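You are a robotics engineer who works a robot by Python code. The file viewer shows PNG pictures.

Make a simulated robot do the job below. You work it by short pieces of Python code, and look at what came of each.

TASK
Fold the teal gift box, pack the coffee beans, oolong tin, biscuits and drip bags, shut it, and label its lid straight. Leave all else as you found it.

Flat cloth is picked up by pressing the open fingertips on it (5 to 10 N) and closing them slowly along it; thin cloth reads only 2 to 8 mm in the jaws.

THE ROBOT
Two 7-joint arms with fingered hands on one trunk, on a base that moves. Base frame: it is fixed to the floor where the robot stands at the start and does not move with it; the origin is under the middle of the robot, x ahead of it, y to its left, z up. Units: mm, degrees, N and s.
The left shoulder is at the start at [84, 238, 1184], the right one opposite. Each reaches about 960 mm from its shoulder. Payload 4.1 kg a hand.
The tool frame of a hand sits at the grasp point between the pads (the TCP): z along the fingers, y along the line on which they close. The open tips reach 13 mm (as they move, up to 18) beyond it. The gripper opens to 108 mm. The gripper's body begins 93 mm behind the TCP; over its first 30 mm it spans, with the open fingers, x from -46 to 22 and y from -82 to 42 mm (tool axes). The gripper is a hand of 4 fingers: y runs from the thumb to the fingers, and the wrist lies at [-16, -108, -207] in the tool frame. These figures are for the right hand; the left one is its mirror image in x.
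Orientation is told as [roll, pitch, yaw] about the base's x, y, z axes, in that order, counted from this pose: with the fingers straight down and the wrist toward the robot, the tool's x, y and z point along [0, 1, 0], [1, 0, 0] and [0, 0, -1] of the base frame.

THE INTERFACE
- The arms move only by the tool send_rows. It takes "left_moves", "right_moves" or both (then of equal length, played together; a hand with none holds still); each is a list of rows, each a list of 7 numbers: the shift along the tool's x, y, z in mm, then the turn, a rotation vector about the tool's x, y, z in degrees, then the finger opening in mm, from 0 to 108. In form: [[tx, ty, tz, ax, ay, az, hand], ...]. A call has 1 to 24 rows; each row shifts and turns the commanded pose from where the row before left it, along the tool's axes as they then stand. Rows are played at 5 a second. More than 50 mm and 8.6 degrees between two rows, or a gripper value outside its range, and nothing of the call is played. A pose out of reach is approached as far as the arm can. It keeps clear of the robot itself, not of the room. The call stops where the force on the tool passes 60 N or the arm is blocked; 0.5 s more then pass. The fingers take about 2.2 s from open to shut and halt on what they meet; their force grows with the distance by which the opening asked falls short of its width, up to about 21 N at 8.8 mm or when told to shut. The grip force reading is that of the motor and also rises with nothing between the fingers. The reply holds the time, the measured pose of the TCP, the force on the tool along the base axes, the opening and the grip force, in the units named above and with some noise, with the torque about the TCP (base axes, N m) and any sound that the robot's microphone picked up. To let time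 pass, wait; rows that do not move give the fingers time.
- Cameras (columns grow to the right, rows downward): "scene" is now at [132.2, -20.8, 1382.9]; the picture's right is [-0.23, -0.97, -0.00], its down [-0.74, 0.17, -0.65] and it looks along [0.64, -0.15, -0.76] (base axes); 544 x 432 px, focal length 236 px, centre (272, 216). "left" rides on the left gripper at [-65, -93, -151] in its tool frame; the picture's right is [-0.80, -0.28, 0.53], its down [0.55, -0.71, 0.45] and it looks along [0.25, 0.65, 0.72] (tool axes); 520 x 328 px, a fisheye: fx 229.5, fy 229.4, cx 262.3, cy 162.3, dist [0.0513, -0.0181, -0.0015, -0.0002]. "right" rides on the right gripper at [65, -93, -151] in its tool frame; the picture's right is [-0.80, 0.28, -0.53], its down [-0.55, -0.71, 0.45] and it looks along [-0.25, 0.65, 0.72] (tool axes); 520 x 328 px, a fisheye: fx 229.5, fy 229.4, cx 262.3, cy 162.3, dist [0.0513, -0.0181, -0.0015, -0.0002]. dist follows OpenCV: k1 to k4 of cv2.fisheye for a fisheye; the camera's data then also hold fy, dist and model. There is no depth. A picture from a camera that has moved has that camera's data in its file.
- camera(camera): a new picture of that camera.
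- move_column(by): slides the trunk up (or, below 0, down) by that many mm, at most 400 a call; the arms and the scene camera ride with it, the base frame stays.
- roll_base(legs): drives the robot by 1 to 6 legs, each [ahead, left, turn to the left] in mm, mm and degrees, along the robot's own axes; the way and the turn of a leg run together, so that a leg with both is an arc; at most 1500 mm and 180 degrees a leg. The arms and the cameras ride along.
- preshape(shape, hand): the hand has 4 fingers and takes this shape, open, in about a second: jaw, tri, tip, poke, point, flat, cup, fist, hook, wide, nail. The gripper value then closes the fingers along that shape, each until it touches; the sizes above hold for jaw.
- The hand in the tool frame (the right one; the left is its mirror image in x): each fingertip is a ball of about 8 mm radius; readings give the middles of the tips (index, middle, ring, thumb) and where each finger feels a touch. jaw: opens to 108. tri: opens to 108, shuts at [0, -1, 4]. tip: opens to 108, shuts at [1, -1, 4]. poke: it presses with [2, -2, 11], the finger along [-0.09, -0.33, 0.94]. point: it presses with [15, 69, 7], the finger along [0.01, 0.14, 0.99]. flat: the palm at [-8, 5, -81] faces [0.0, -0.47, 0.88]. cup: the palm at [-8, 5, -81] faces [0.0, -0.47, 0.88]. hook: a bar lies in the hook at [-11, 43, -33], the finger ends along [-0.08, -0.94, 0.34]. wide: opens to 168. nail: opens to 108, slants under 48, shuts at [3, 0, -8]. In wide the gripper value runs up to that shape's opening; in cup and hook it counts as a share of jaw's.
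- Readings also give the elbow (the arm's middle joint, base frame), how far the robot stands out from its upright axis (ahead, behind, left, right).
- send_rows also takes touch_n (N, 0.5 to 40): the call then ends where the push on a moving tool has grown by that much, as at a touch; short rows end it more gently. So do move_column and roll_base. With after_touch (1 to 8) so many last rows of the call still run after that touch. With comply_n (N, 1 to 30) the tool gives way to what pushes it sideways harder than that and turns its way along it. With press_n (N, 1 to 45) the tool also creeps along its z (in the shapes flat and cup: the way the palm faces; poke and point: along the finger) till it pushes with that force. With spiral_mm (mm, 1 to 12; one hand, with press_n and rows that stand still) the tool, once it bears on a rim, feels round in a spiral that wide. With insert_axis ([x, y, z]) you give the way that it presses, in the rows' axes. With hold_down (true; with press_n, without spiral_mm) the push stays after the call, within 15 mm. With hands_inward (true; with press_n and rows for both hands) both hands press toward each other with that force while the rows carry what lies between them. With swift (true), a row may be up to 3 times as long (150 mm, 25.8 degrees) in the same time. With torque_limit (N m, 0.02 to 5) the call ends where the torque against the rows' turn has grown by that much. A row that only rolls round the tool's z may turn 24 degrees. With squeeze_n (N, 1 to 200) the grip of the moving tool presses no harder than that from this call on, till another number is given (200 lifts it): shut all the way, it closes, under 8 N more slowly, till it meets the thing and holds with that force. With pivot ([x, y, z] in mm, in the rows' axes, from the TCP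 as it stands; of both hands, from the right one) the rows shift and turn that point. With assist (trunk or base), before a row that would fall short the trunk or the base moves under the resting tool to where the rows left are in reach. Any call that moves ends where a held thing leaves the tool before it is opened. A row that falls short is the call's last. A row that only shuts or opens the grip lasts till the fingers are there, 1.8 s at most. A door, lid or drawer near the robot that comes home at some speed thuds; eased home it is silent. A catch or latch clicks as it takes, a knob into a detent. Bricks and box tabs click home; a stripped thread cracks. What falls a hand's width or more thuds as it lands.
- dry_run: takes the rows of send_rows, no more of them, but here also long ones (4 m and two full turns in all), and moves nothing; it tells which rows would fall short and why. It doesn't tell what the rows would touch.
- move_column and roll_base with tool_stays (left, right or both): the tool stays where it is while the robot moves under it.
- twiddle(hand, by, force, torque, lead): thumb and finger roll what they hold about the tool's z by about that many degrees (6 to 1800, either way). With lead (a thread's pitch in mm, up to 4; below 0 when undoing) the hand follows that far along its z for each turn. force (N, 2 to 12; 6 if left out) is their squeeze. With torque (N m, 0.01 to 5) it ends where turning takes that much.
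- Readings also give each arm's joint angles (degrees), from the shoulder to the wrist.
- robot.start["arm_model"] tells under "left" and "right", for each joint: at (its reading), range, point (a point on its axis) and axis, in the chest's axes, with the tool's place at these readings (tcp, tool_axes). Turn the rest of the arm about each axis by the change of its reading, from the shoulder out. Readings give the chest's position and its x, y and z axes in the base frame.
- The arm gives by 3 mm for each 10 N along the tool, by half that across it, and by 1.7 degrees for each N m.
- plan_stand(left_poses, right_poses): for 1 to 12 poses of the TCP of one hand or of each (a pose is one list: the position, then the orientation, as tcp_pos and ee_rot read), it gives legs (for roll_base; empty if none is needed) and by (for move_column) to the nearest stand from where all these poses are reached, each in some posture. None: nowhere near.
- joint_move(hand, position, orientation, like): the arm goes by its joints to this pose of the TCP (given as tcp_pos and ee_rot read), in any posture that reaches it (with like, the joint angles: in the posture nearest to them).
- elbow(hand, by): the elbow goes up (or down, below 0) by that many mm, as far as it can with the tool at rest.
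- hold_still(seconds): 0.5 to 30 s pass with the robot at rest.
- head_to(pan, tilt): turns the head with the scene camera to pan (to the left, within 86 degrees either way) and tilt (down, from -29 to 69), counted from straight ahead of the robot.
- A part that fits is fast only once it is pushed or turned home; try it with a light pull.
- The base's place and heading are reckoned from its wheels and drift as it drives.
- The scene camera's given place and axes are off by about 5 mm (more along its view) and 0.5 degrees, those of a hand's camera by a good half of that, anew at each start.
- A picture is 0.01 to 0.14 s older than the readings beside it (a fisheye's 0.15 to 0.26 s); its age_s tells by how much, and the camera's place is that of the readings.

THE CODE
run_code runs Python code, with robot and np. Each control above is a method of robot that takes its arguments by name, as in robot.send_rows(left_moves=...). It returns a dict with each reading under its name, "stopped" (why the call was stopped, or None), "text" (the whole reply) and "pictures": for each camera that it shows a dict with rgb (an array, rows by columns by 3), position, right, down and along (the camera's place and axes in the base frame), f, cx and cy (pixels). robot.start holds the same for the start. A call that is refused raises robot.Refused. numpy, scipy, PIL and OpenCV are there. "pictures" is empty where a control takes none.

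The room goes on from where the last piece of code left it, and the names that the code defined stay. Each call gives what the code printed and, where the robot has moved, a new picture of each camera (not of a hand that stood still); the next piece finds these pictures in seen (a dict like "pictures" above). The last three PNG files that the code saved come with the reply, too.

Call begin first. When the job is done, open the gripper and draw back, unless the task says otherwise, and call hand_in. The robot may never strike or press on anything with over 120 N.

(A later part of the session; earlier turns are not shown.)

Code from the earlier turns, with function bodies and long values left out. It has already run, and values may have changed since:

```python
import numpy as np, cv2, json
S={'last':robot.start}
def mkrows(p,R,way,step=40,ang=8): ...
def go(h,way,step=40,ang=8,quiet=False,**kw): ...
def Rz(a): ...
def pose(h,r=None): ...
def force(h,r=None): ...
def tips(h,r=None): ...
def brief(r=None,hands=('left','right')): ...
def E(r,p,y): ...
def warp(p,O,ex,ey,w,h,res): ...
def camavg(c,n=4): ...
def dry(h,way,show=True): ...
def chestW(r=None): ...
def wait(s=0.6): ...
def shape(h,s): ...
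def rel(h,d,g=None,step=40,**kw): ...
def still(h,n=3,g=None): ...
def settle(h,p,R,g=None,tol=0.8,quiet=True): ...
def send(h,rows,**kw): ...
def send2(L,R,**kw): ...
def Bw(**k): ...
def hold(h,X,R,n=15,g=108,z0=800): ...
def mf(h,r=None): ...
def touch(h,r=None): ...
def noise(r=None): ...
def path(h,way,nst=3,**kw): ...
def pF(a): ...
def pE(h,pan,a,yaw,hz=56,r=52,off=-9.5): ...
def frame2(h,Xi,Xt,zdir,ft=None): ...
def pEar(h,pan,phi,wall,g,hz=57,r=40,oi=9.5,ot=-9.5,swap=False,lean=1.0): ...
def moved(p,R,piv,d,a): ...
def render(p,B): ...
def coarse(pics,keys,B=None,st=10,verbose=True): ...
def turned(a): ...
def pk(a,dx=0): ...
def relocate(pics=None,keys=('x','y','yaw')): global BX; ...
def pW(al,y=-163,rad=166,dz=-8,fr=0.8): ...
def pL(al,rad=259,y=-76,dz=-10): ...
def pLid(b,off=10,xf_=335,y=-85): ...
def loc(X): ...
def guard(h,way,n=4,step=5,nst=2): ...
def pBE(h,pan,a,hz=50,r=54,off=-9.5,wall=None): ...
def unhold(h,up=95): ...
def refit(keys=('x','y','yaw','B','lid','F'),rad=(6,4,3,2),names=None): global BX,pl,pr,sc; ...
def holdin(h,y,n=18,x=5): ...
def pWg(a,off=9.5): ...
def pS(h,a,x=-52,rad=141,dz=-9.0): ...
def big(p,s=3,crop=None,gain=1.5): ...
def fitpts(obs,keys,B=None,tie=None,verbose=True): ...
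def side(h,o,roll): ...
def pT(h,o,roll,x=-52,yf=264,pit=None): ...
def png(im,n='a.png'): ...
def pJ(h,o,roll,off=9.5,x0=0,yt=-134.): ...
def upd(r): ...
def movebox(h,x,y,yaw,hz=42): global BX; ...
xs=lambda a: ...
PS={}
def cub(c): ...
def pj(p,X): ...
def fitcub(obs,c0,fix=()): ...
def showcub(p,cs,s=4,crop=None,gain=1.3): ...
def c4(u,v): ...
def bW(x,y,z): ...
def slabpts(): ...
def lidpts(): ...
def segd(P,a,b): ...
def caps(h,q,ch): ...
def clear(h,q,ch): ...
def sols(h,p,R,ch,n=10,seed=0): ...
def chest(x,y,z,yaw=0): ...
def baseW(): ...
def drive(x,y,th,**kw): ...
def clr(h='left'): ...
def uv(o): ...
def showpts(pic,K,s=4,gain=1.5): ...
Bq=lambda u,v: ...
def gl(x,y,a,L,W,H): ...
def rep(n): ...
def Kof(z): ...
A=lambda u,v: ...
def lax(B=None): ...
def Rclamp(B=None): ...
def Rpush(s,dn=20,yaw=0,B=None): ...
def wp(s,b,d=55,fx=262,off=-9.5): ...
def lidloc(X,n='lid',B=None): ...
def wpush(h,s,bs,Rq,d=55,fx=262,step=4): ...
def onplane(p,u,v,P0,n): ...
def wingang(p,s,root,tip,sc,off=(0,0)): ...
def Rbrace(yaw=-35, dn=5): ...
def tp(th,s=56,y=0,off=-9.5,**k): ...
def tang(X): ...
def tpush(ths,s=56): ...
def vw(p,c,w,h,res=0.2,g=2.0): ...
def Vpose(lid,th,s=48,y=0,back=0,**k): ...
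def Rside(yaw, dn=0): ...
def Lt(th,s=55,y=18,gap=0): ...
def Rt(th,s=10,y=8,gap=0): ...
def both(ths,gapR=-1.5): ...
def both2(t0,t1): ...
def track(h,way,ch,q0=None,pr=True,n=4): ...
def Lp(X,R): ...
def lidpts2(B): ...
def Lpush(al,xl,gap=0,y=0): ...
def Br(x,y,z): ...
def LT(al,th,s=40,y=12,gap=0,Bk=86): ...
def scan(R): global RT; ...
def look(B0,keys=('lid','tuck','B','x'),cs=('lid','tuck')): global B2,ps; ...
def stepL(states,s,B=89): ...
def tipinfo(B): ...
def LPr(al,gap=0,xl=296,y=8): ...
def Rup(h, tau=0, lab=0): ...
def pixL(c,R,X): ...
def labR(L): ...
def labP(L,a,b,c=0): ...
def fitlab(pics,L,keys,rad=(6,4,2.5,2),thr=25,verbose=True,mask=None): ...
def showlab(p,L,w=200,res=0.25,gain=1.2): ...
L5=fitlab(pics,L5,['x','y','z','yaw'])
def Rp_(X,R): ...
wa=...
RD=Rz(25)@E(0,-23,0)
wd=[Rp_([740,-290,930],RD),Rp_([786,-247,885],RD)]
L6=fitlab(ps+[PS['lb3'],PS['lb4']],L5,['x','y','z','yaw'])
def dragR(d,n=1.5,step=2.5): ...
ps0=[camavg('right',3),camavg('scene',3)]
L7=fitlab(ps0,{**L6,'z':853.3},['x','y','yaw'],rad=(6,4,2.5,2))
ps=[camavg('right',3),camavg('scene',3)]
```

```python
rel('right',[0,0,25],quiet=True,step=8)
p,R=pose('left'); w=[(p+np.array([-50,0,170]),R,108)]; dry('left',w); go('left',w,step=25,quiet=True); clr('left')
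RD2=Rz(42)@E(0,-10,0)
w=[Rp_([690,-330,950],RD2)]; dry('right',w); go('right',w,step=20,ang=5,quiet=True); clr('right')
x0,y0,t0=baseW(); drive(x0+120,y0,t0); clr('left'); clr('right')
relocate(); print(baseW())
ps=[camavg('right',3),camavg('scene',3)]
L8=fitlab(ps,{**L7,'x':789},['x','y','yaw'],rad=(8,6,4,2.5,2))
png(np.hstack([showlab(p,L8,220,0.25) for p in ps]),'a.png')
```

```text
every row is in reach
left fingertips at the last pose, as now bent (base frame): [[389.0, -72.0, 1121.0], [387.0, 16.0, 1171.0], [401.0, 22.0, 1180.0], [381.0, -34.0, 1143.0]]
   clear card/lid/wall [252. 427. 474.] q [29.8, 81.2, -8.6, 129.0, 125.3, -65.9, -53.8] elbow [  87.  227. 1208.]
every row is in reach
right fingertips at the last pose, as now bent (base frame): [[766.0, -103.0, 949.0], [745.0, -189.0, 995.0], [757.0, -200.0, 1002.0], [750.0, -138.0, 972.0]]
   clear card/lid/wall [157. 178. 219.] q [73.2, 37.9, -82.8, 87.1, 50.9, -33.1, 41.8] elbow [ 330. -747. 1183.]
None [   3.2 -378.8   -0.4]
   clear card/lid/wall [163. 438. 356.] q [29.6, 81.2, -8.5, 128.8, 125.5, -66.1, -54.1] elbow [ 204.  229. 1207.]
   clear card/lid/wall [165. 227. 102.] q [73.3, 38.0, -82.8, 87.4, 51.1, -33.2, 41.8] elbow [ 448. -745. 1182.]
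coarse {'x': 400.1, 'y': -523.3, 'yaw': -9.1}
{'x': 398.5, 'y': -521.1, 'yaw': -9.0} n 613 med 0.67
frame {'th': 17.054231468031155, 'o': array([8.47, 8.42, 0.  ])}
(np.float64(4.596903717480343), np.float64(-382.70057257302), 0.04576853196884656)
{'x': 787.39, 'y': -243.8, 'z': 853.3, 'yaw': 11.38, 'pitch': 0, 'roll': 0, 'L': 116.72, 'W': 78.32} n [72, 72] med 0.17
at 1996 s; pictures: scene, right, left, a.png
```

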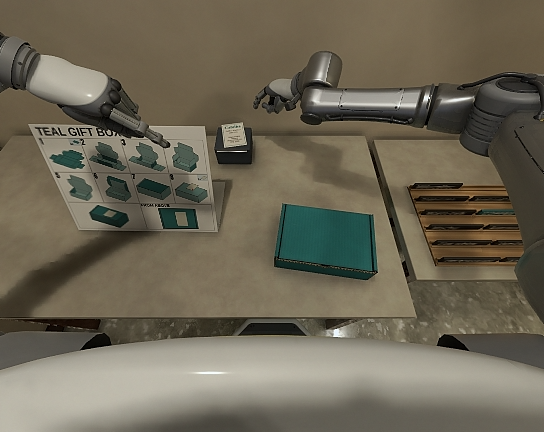

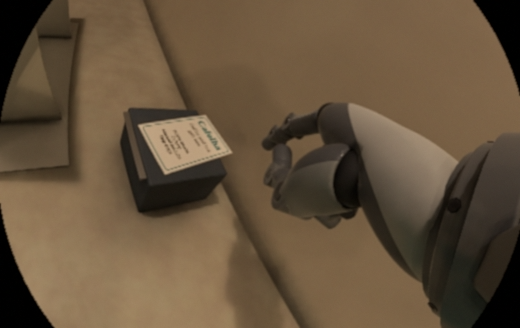

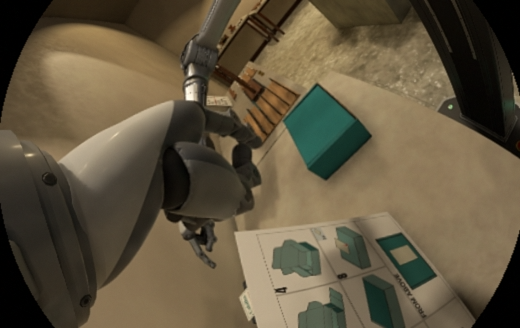

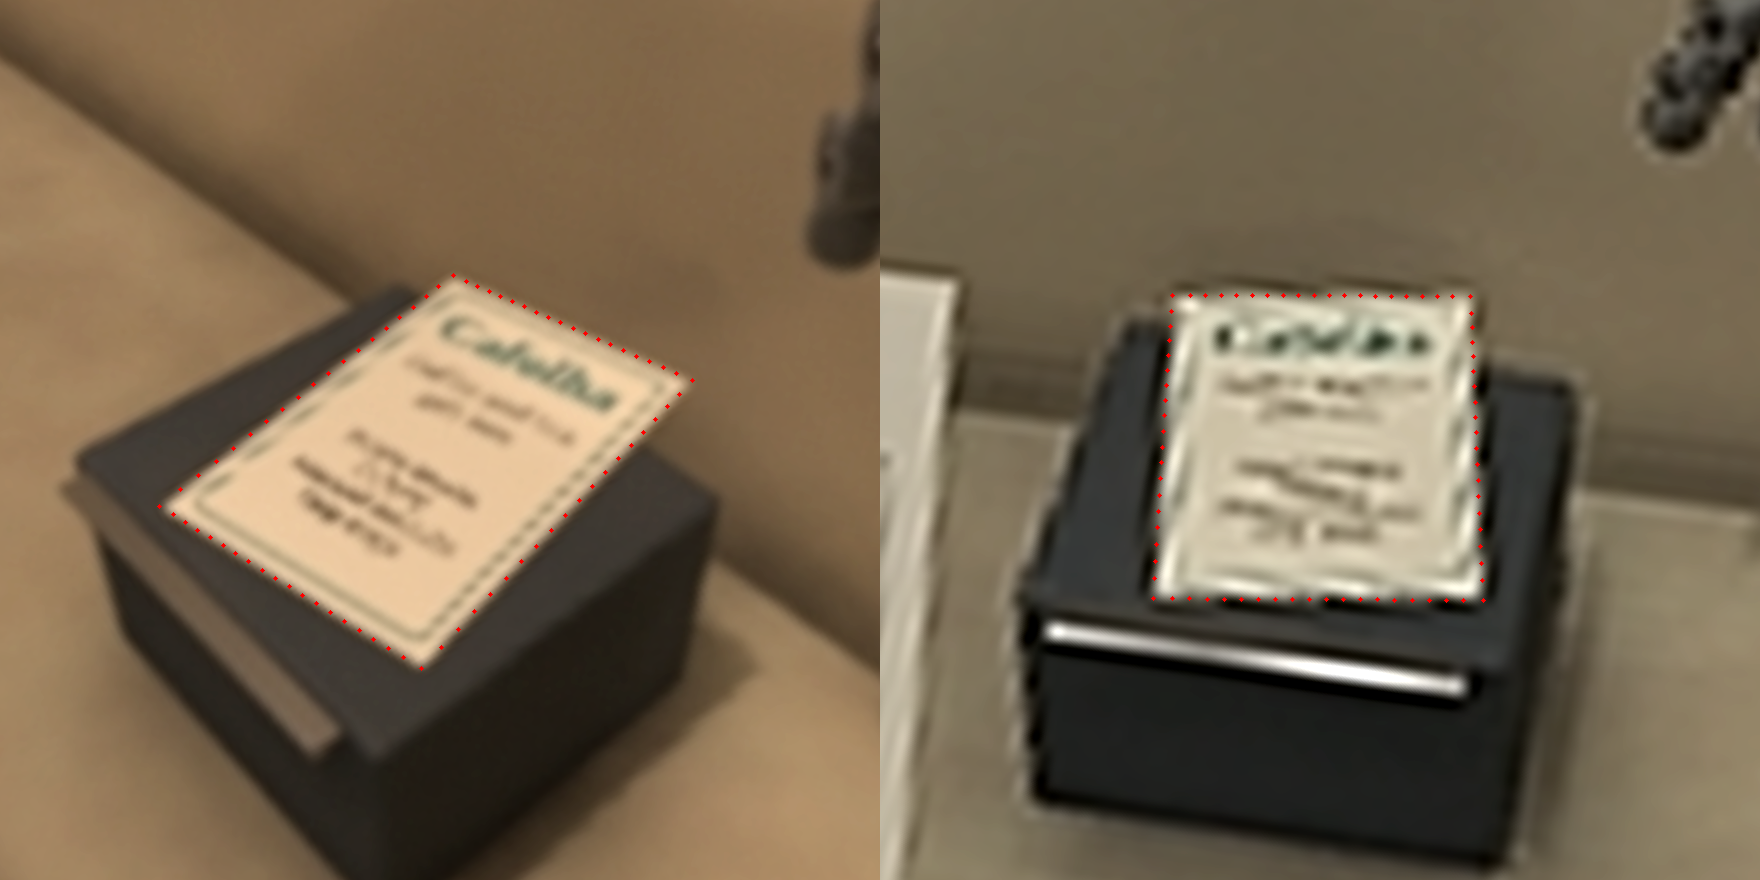

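```python
def topv(p,c=(775,-250),z=853,w=220,res=0.25,gain=1.7,pts=()):
    O=np.array([c[0]+w/2,c[1]+w/2,z]); im=np.ascontiguousarray(np.clip(warp(p,O,[0,-1,0],[-1,0,0],w,w,res)*gain,0,255).astype(np.uint8))
    for X in range(int(O[0]-w)//20*20+20,int(O[0]),20):
        v=int((O[0]-X)/res); cv2.line(im,(0,v),(14,v),(255,255,0),1); cv2.putText(im,str(X),(16,v+4),0,0.45,(255,255,0))
        for Y in range(int(O[1]-w)//20*20+20,int(O[1]),20): cv2.circle(im,(int((O[1]-Y)/res),v),1,(0,255,255),-1)
    for Y in range(int(O[1]-w)//20*20+20,int(O[1]),20):
        u=int((O[1]-Y)/res); cv2.line(im,(u,0),(u,14),(255,255,0),1); cv2.putText(im,str(Y),(u-18,28),0,0.45,(255,255,0))
    for q in pts: cv2.circle(im,(int((O[1]-q[1])/res),int((O[0]-q[0])/res)),4,(255,0,0),1)
    return im
PS['lb6']=ps[0]
png(np.hstack([topv(p) for p in ps]),'a.png'); print(labP(L8,[-1,-1,1,1],[-1,1,1,-1]).round(1))
```

```text
[[ 737.9 -293.7  853.3]
 [ 722.5 -216.9  853.3]
 [ 836.9 -193.9  853.3]
 [ 852.3 -270.7  853.3]]
at 1996 s; pictures: a.png
```

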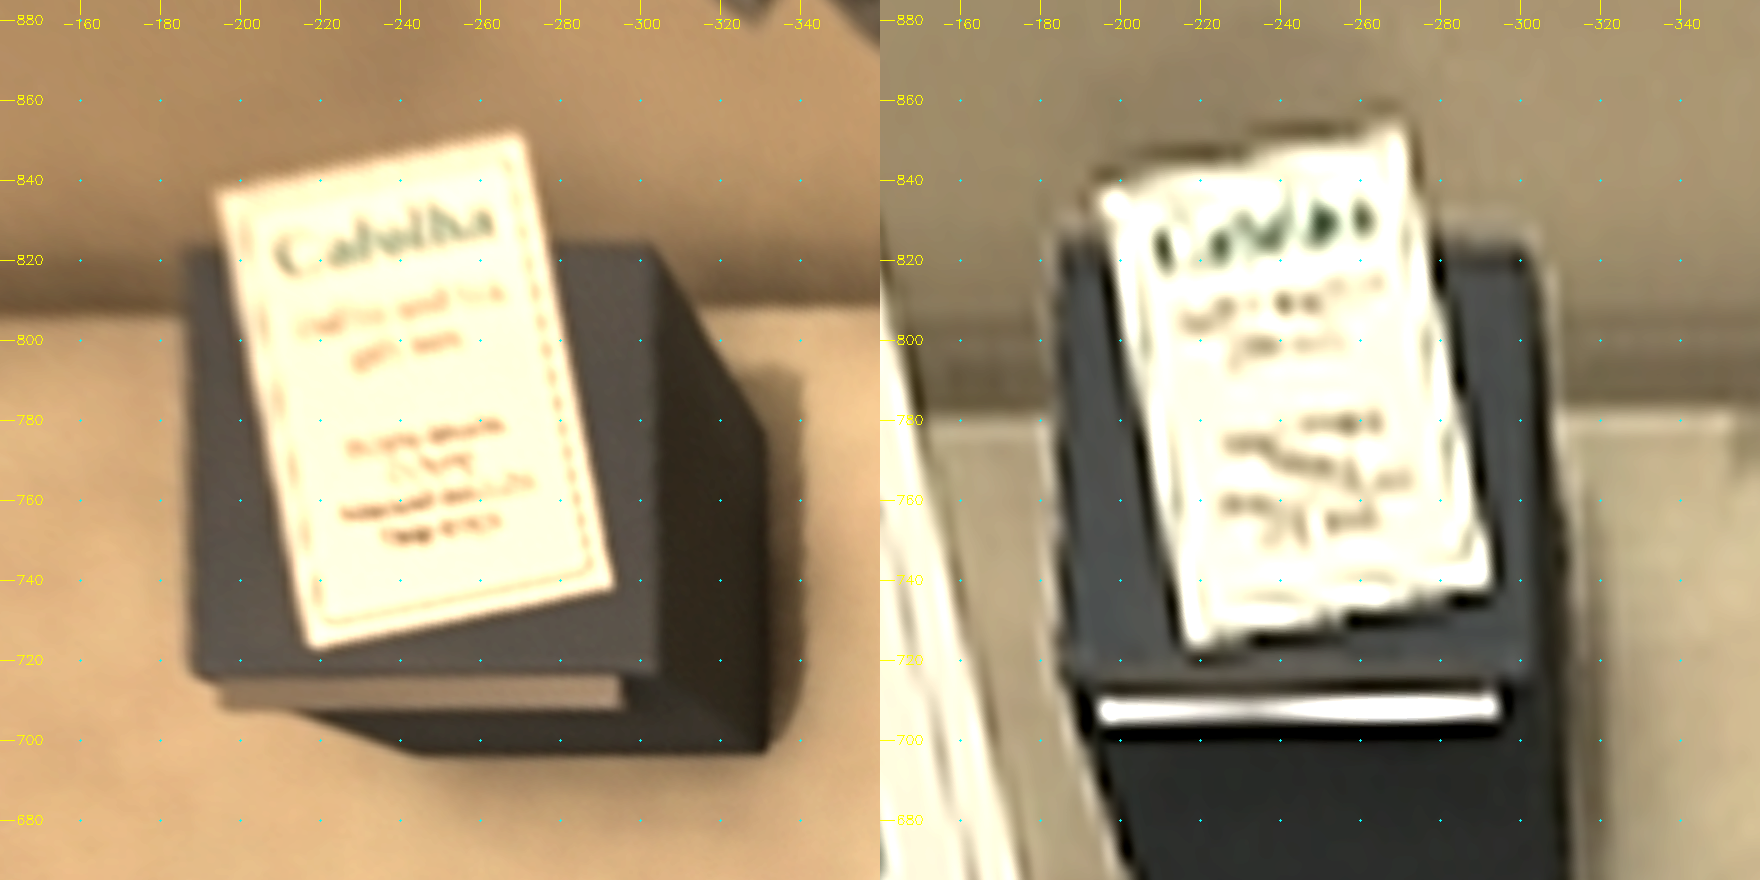

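```python
w=[Rp_([838,-300,890],RD2),Rp_([839,-294,851],RD2),Rp_([839,-276,851],RD2)]
dry('right',w); track('right',w,chestW())
go('right',w[:1],step=15,quiet=True); settle('right',*w[0][:2])
r=guard('right',w[1:2],n=1.5,step=4); settle('right',*w[1][:2]); print(tips('right').round(1),touch('right'))
for y in(-286,-283,-281,-279,-277):
    rel('right',[0,y-tips('right')[0][1],0],quiet=True,step=1.5); wait(0.6); print(tips('right')[0].round(1),force('right').round(1),touch('right'))
    if np.linalg.norm(force('right'))>4: break
ps=[camavg('right',3),camavg('scene',3)]
L9=fitlab(ps,L8,['x','y','yaw'],rad=(8,6,4,2.5,2))
png(np.hstack([topv(p,pts=labP(L8,[-1,-1,1,1],[-1,1,1,-1]),gain=1.3) for p in ps]),'a.png')
```

```text
every row is in reach
right fingertips at the last pose, as now bent (base frame): [[891.0, -9.0, 851.0], [870.0, -95.0, 898.0], [882.0, -106.0, 905.0], [875.0, -43.0, 874.0]]
   right [ 799. -355.  878.] q [ 72.  28. -85.  72.  54. -27.  36.] err 0.0 clr [152. 204.  68.] elb [ 462. -690. 1150.]
   right [ 800. -349.  839.] q [ 69.  25. -86.  66.  53. -24.  35.] err 0.0 clr [153. 174.  67.] elb [ 458. -672. 1126.]
   right [ 800. -331.  839.] q [ 70.  23. -86.  64.  53. -25.  36.] err 0.0 clr [142. 172.  67.] elb [ 459. -656. 1124.]
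[[ 838.1 -293.9  851.1]
 [ 793.8 -370.5  897.7]
 [ 802.  -384.   904.6]
 [ 813.1 -322.6  874.3]] None
[ 836.7 -285.2  850.8] [-0.  -0.8  0.1] None
[ 836.4 -282.3  849.7] [ 0.1  0.6 -0.4] None
[ 836.9 -281.7  850.3] [ 0.8 -1.  -0.2] None
[ 839.  -281.4  852.2] [-1.5  0.3 -0.2] right_touch: [[20.0, 73.4, -3.7], -, -, -]
[ 839.7 -269.9  850.6] [ 0.6 -0.2  0.3] None
{'x': 787.6, 'y': -237.95, 'z': 853.3, 'yaw': 15.74, 'pitch': 0, 'roll': 0, 'L': 116.72, 'W': 78.32} n [69, 71] med 0.21
at 2010 s; pictures: scene, right, a.png
```

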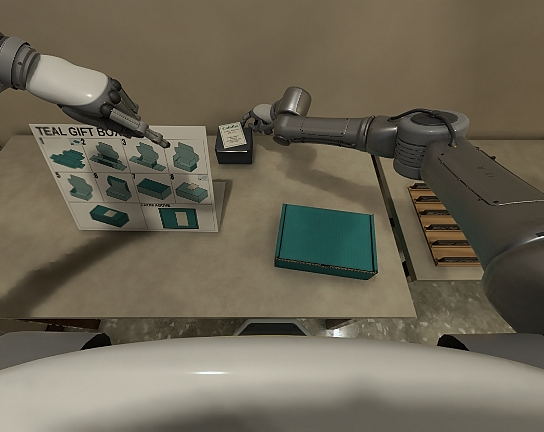

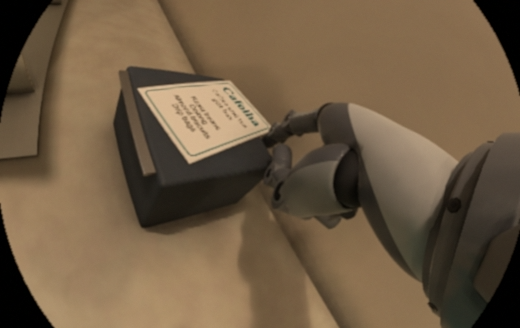

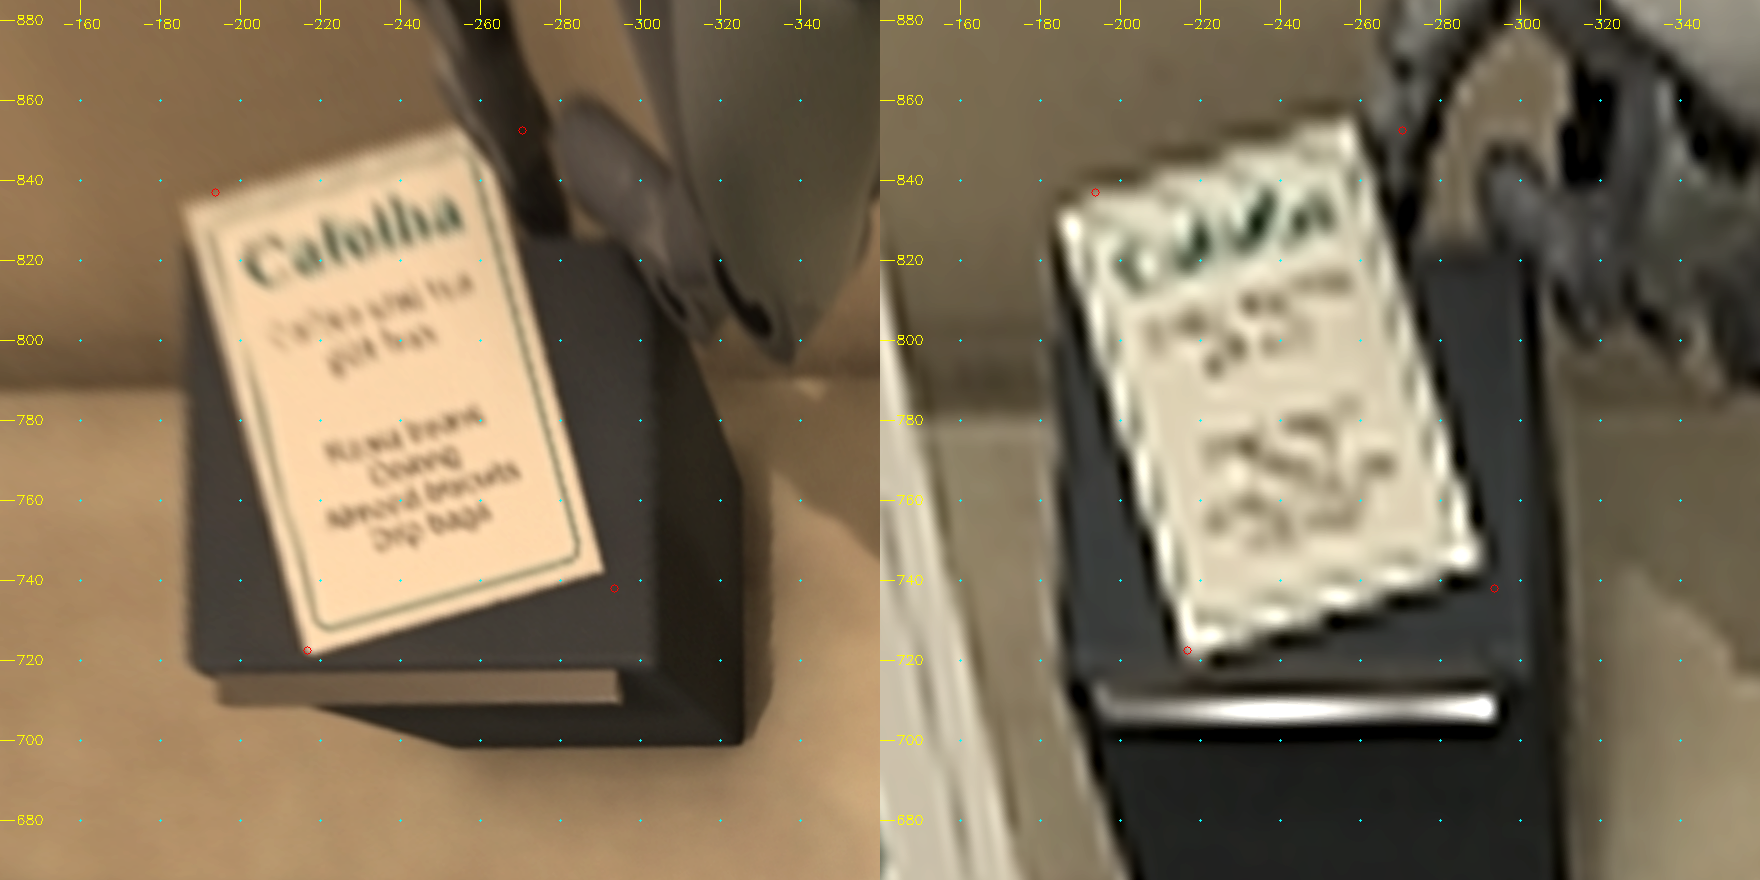

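```python
for i in range(3):
    rel('right',[0,1.5,0],quiet=True,step=1.5); wait(0.6); print(tips('right')[0].round(1),force('right').round(1),touch('right'))
    if touch('right'): break
ps=[camavg('right',3),camavg('scene',3)]
L10=fitlab(ps,L9,['x','y','yaw'],rad=(8,6,4,2.5,2))
png(np.hstack([topv(p,pts=labP(L9,[-1,-1,1,1],[-1,1,1,-1]),gain=1.3) for p in ps]),'a.png')
```

```text
[ 838.7 -275.4  849.8] [ 0.1 -0.6 -0.4] None
[ 838.8 -273.7  850.1] [0.6 0.3 0.1] None
[ 840.1 -271.5  850.6] [ 0.1 -0.2  0. ] None
{'x': 789.81, 'y': -236.76, 'z': 853.3, 'yaw': 16.62, 'pitch': 0, 'roll': 0, 'L': 116.72, 'W': 78.32} n [70, 72] med 0.17
at 2013 s; pictures: scene, right, a.png
```

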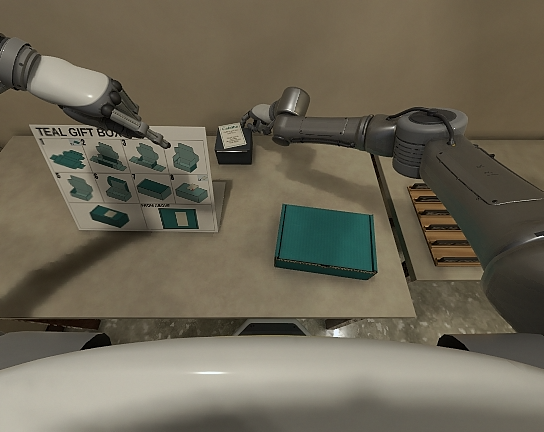

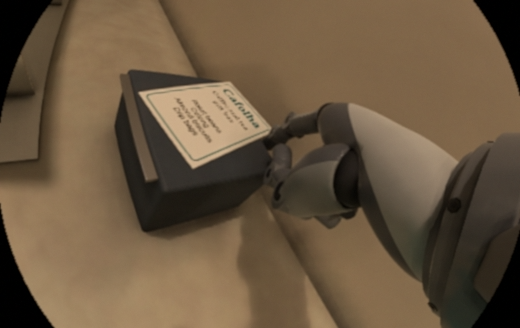

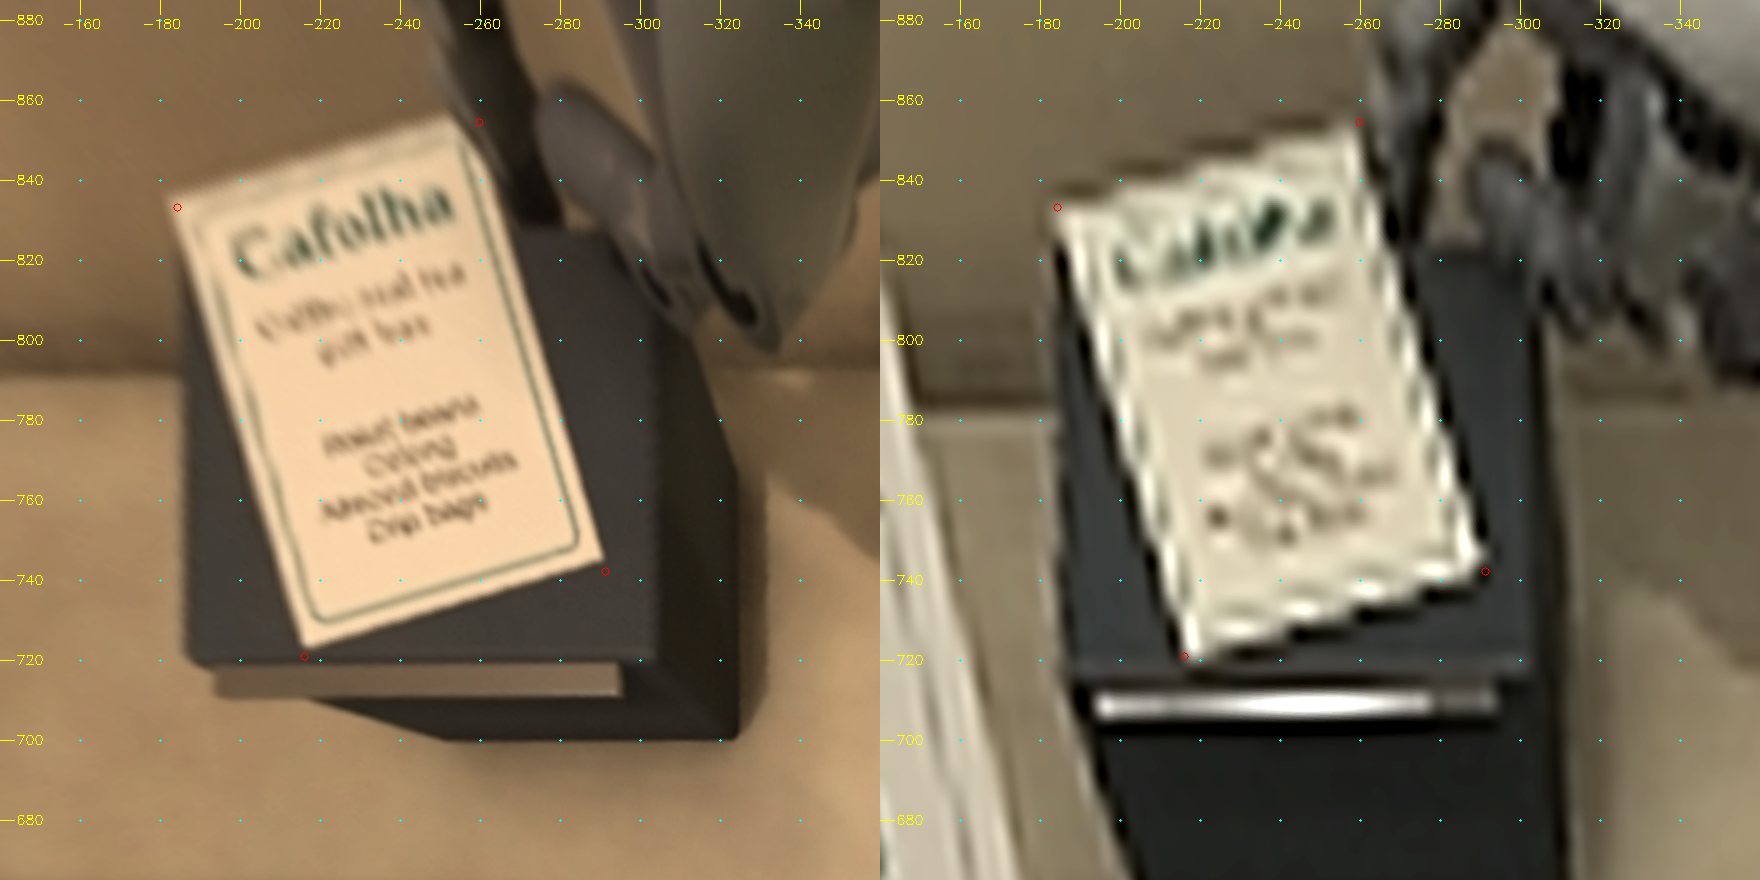

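```python
def tipR(): return np.mean([tips('right',wait(0.5) or S['last'])[0] for i in range(2)],0)
def mvR(*pts,step=8,R=None,n=None):
    R=RD2 if R is None else R; w=[Rp_(q,R) for q in pts]
    return guard('right',w,n=n,step=step,nst=0) if n else path('right',w,step=step,nst=1)
mvR([840,-290,850],step=5); settle('right',*Rp_([840,-290,850],RD2)[:2])
r=mvR([826,-290,850],step=1,n=1.3); wait(0.5); xb=tips('right')[0]; print('back',xb.round(1),force('right').round(1),touch('right'))
mvR([840,-290,850],[840,-290,880],[815,-165,880],step=12); settle('right',*Rp_([815,-165,880],RD2)[:2]); clr('right')
mvR([790,-168,880],step=12); mvR([790,-168,848],step=5,n=1.5)
r=mvR([790,-186,848],step=1,n=1.3); wait(0.5); yl=tips('right')[0]; print('left',yl.round(1),force('right').round(1),touch('right'))
mvR([790,-167,850],[822,-167,850],step=8); settle('right',*Rp_([822,-167,850],RD2)[:2])
ps=[camavg('right',3),camavg('scene',3)]
L10=fitlab(ps,L10,['x','y','yaw'],rad=(6,4,2.5,2)); print(labP(L10,[-1,-1,1,1],[-1,1,1,-1]).round(1))
png(np.hstack([topv(p,pts=labP(L10,[-1,-1,1,1],[-1,1,1,-1]),gain=1.3) for p in ps]),'a.png')
```

```text
STOP stopped in row 8 (right hand): the force on the tool changed by as much as was asked; the commanded pose now lies on the row's line, as far along as the tool got
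back [ 834.5 -289.4  850.3] [ 0.2 -0.6  1.3] right_touch: [[19.1, 62.0, -4.6], -, -, -]
   clear card/lid/wall [ 38. 177.  93.] q [72.9, 11.5, -83.3, 60.4, 46.8, -32.1, 43.0] elbow [ 460. -579. 1126.]
STOP stopped in row 11 (right hand): the force on the tool changed by as much as was asked; the commanded pose now lies on the row's line, as far along as the tool got
left [ 788.7 -176.7  847.6] [-0.4  1.6  0.3] right_touch: [[11.1, 62.1, -8.8], -, -, -]
{'x': 789.83, 'y': -238.14, 'z': 853.3, 'yaw': 16.69, 'pitch': 0, 'roll': 0, 'L': 116.72, 'W': 78.32} n [43, 36] med 0.39
[[ 745.2 -292.4  853.3]
 [ 722.7 -217.4  853.3]
 [ 834.5 -183.9  853.3]
 [ 857.  -258.9  853.3]]
at 2036 s; pictures: scene, right, a.png
```

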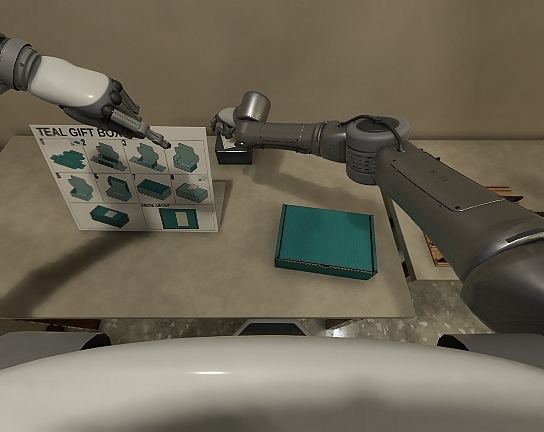

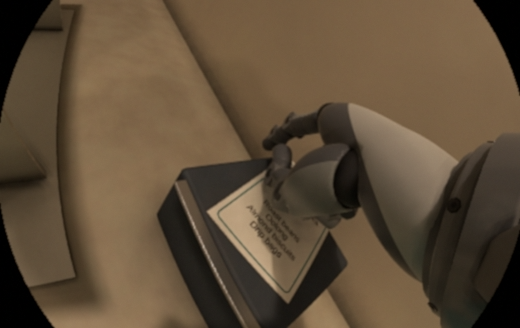

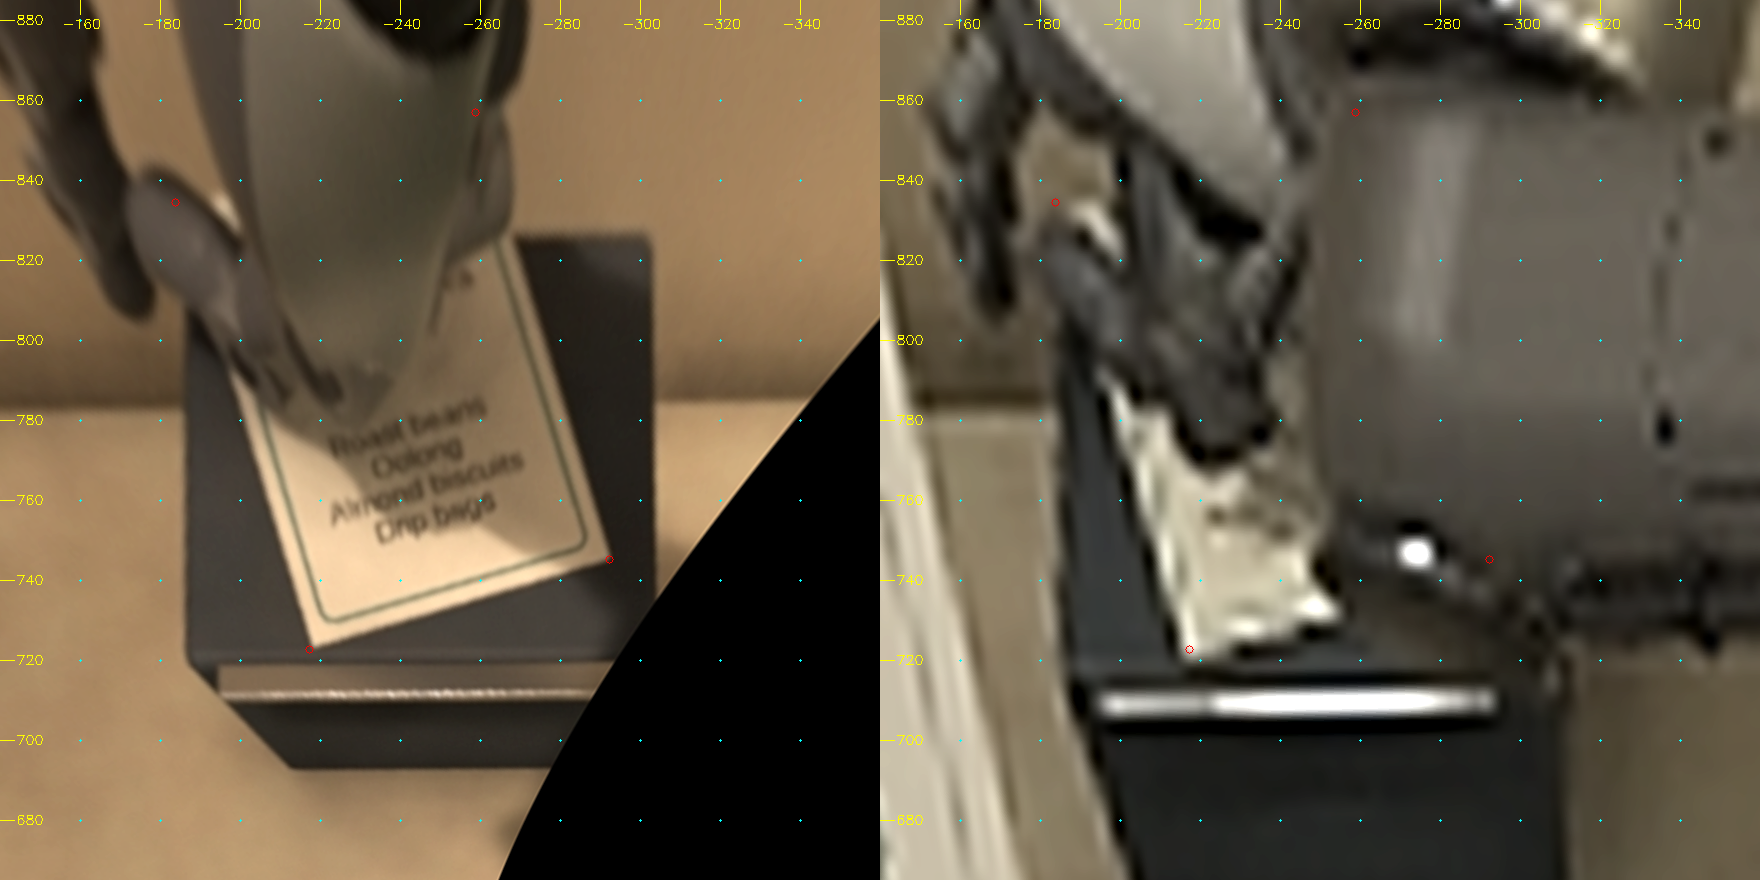

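```python
mvR([824,-174,852],step=3); settle('right',*Rp_([824,-174,852],RD2)[:2])
r=mvR([830,-178,852],[834,-182,852],[835.5,-187,852],[835.5,-215,852],step=1.5,n=3); wait(0.5)
print(tips('right')[0].round(1),force('right').round(1),touch('right'))
def looklab(L,keys=('x','y','yaw'),**k):
    global ps
    ps=[camavg('right',2),camavg('scene',2)]
    L=fitlab(ps,L,list(keys),rad=(8,6,4,2.5,2)); C=labP(L,[-1,-1,1,1],[-1,1,1,-1]); print(C[:,:2].round(1).tolist())
    png(np.hstack([topv(p,pts=list(C)+[tips('right')[0]],gain=1.3,**k) for p in ps]),'a.png'); return L
L11=looklab({**L10,'yaw':2,'y':-252,'x':792})
```

```text
[ 835.5 -212.8  851.8] [-0.2 -0.4  0.2] None
{'x': 781.03, 'y': -247.88, 'z': 853.3, 'yaw': 15.85, 'pitch': 0, 'roll': 0, 'L': 116.72, 'W': 78.32} n [44, 50] med 0.27
[[735.6, -301.5], [714.2, -226.2], [826.5, -194.3], [847.9, -269.6]]
at 2046 s; pictures: scene, right, a.png
```

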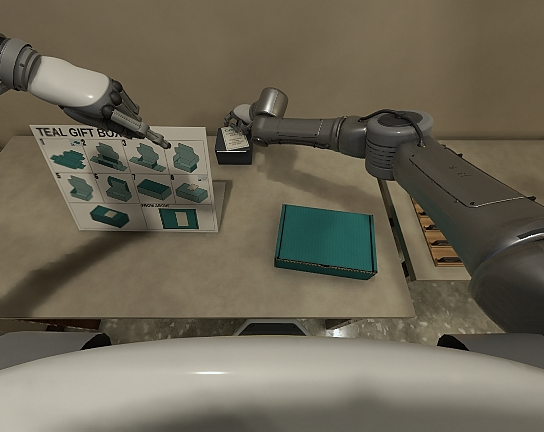

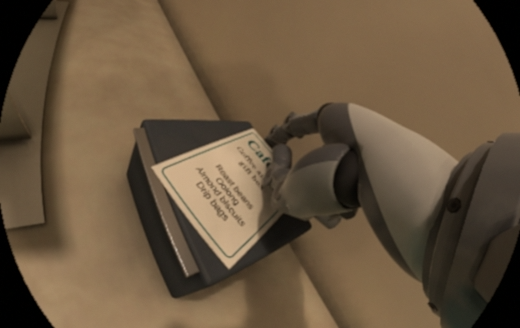

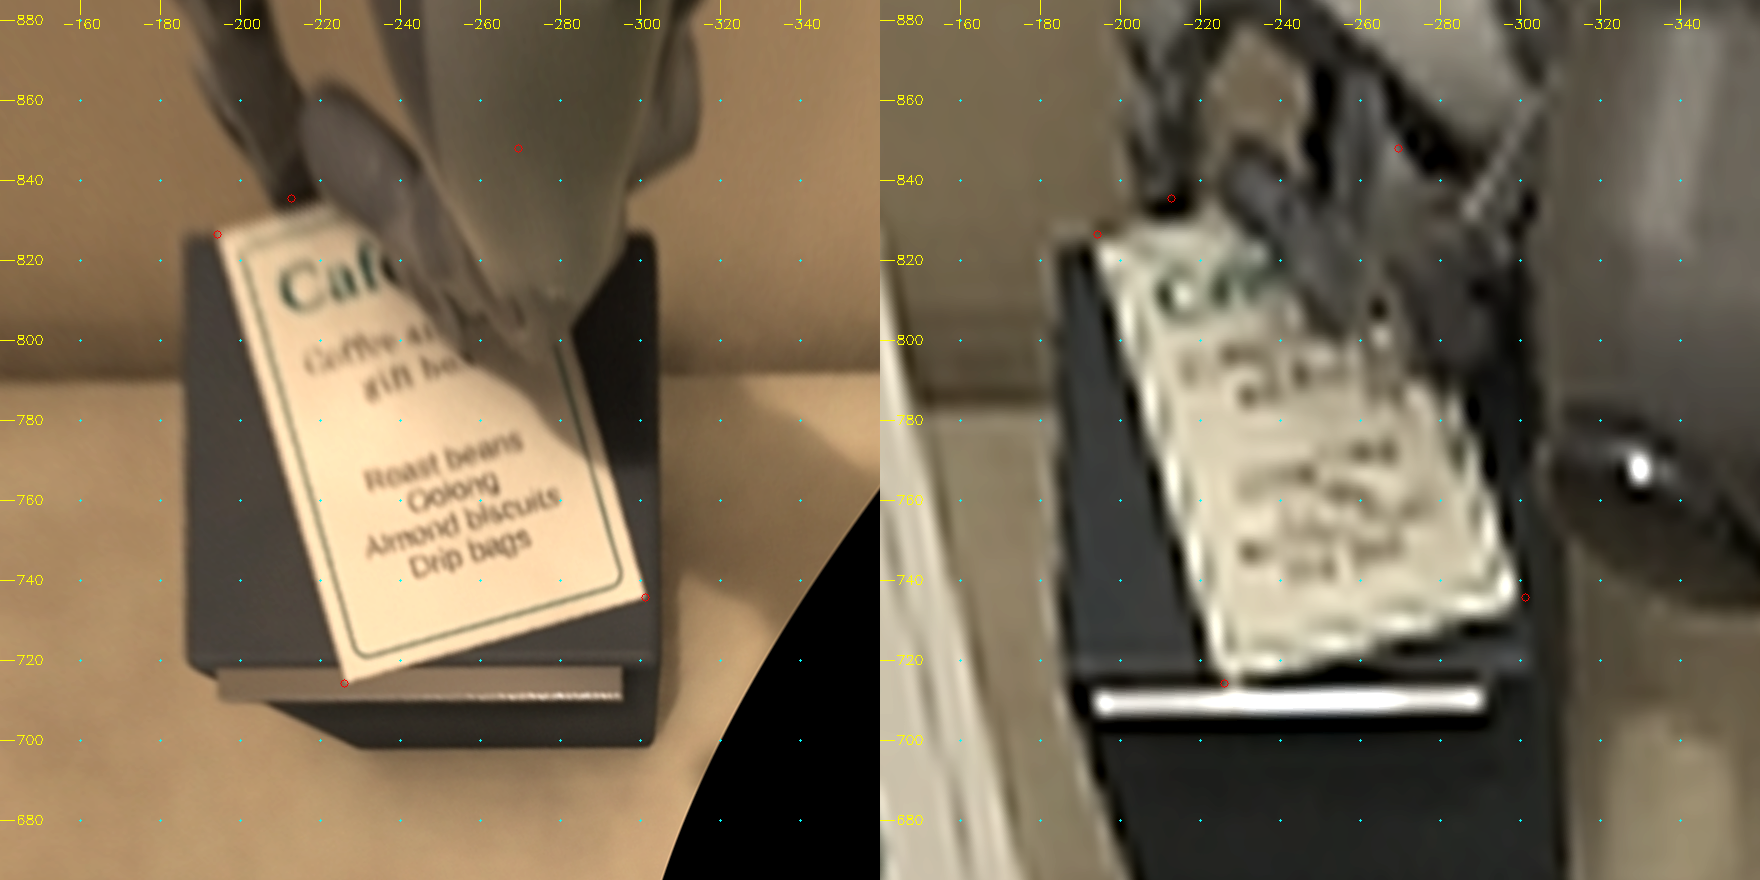

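```python
mvR([842,-208,852],[842,-208,875],[794,-194,875],step=10); settle('right',*Rp_([794,-194,868],RD2)[:2]); clr('right')
r=mvR([794,-194,854],step=1,n=1.5); wait(0.5); print(tips('right')[0].round(1),force('right').round(1),touch('right'))
dragR([-3,-22,0],n=2.5,step=2)
L12=looklab({**L11,'yaw':10,'y':-258,'x':780})
```

```text
clear card/lid/wall [ 44. 159. 115.] q [68.7, 17.1, -82.3, 69.9, 40.0, -34.1, 47.0] elbow [ 456. -622. 1110.]
STOP stopped in row 12 (right hand): the force on the tool changed by as much as was asked; the commanded pose now lies on the row's line, as far along as the tool got
[ 795.1 -194.2  862.7] [-1.1 -0.1  0.3] right_touch: [[14.9, 68.3, 5.6], -, -, -]
None [ 792.2 -217.2  861.5] [0.7 2.2 4. ] right_touch: [[14.6, 65.9, 5.7], -, -, -]
{'x': 782.03, 'y': -263.02, 'z': 853.3, 'yaw': 15.39, 'pitch': 0, 'roll': 0, 'L': 116.72, 'W': 78.32} n [35, 45] med 0.24
[[736.2, -316.3], [715.4, -240.8], [827.9, -209.8], [848.7, -285.3]]
at 2058 s; pictures: scene, right, a.png
```

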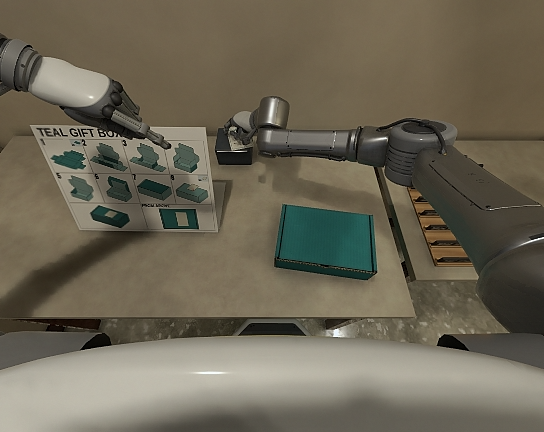

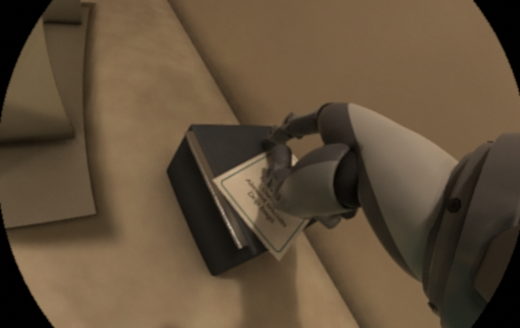

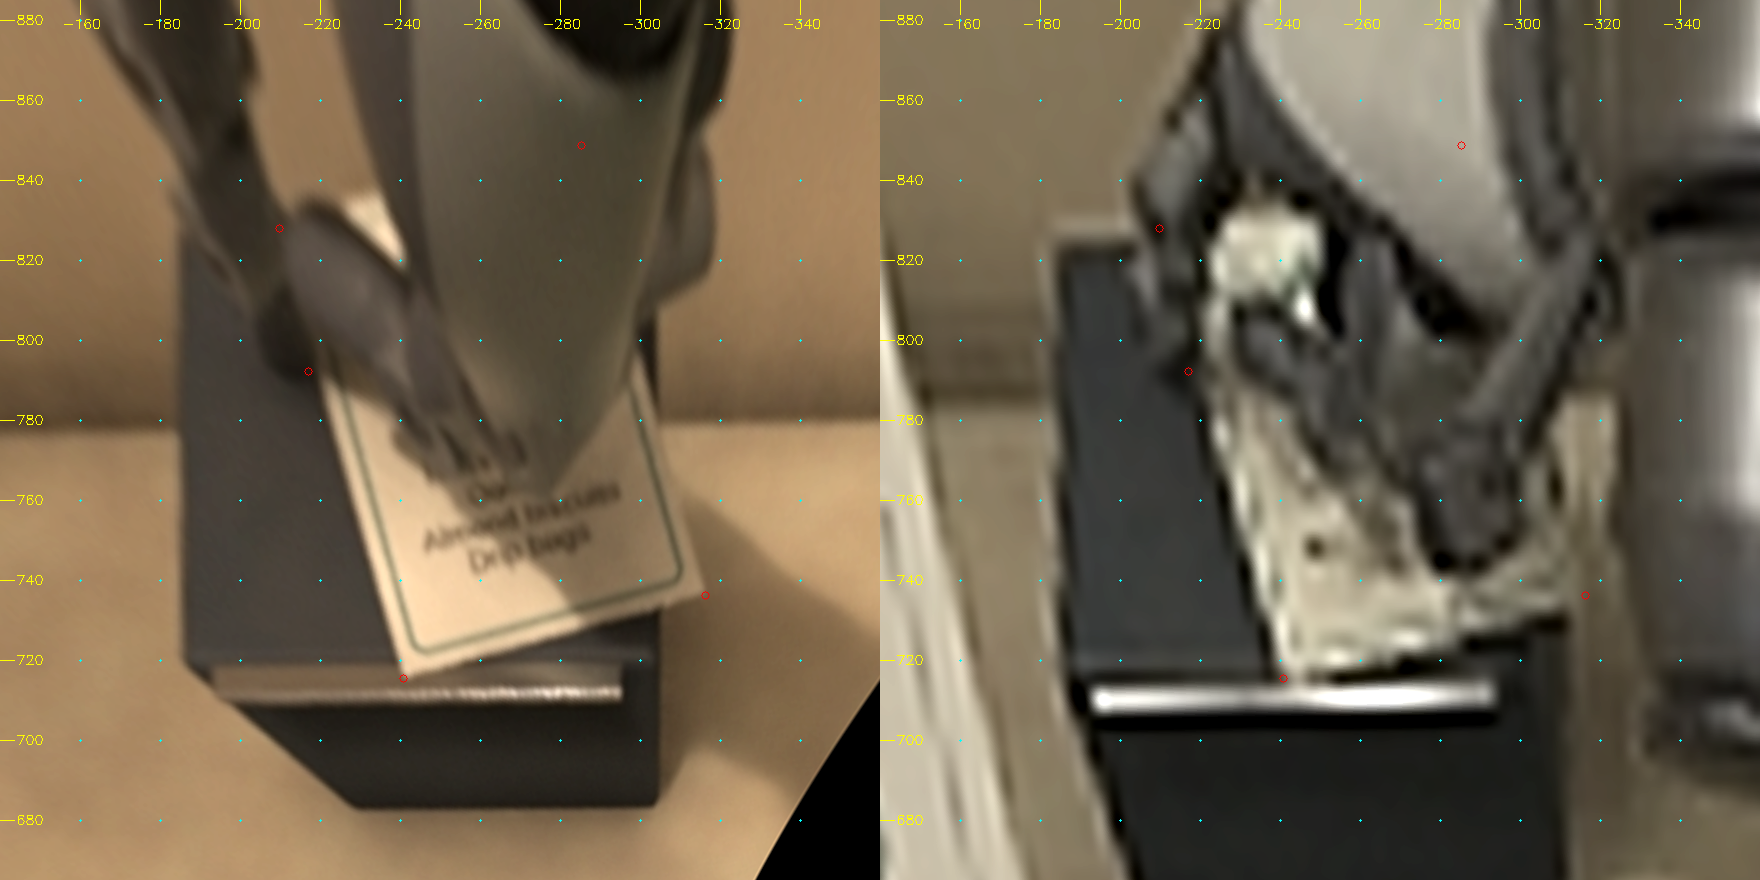

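```python
mvR([792,-210,864],[792,-208,876],[857,-262,876],step=10); settle('right',*Rp_([857,-262,876],RD2)[:2]); clr('right')
mvR([857,-262,853],step=5,n=1.5); settle('right',*Rp_([857,-262,853],RD2)[:2])
r=mvR([834,-262,853],step=1.5,n=1.5); wait(0.5); print(tips('right')[0].round(1),force('right').round(1),touch('right'))
mvR([842,-262,854],[842,-255,885],step=6)
L13=looklab({**L12,'x':767})
```

```text
clear card/lid/wall [131. 198.  51.] q [73.3, 20.2, -86.7, 60.4, 59.9, -24.8, 31.4] elbow [ 466. -634. 1145.]
[ 834.5 -261.   856.7] [0.1 0.1 0. ] None
{'x': 771.64, 'y': -264.41, 'z': 853.3, 'yaw': 14.8, 'pitch': 0, 'roll': 0, 'L': 116.72, 'W': 78.32} n [70, 72] med 0.26
[[725.2, -317.2], [705.2, -241.5], [818.1, -211.6], [838.1, -287.4]]
at 2074 s; pictures: scene, right, a.png
```

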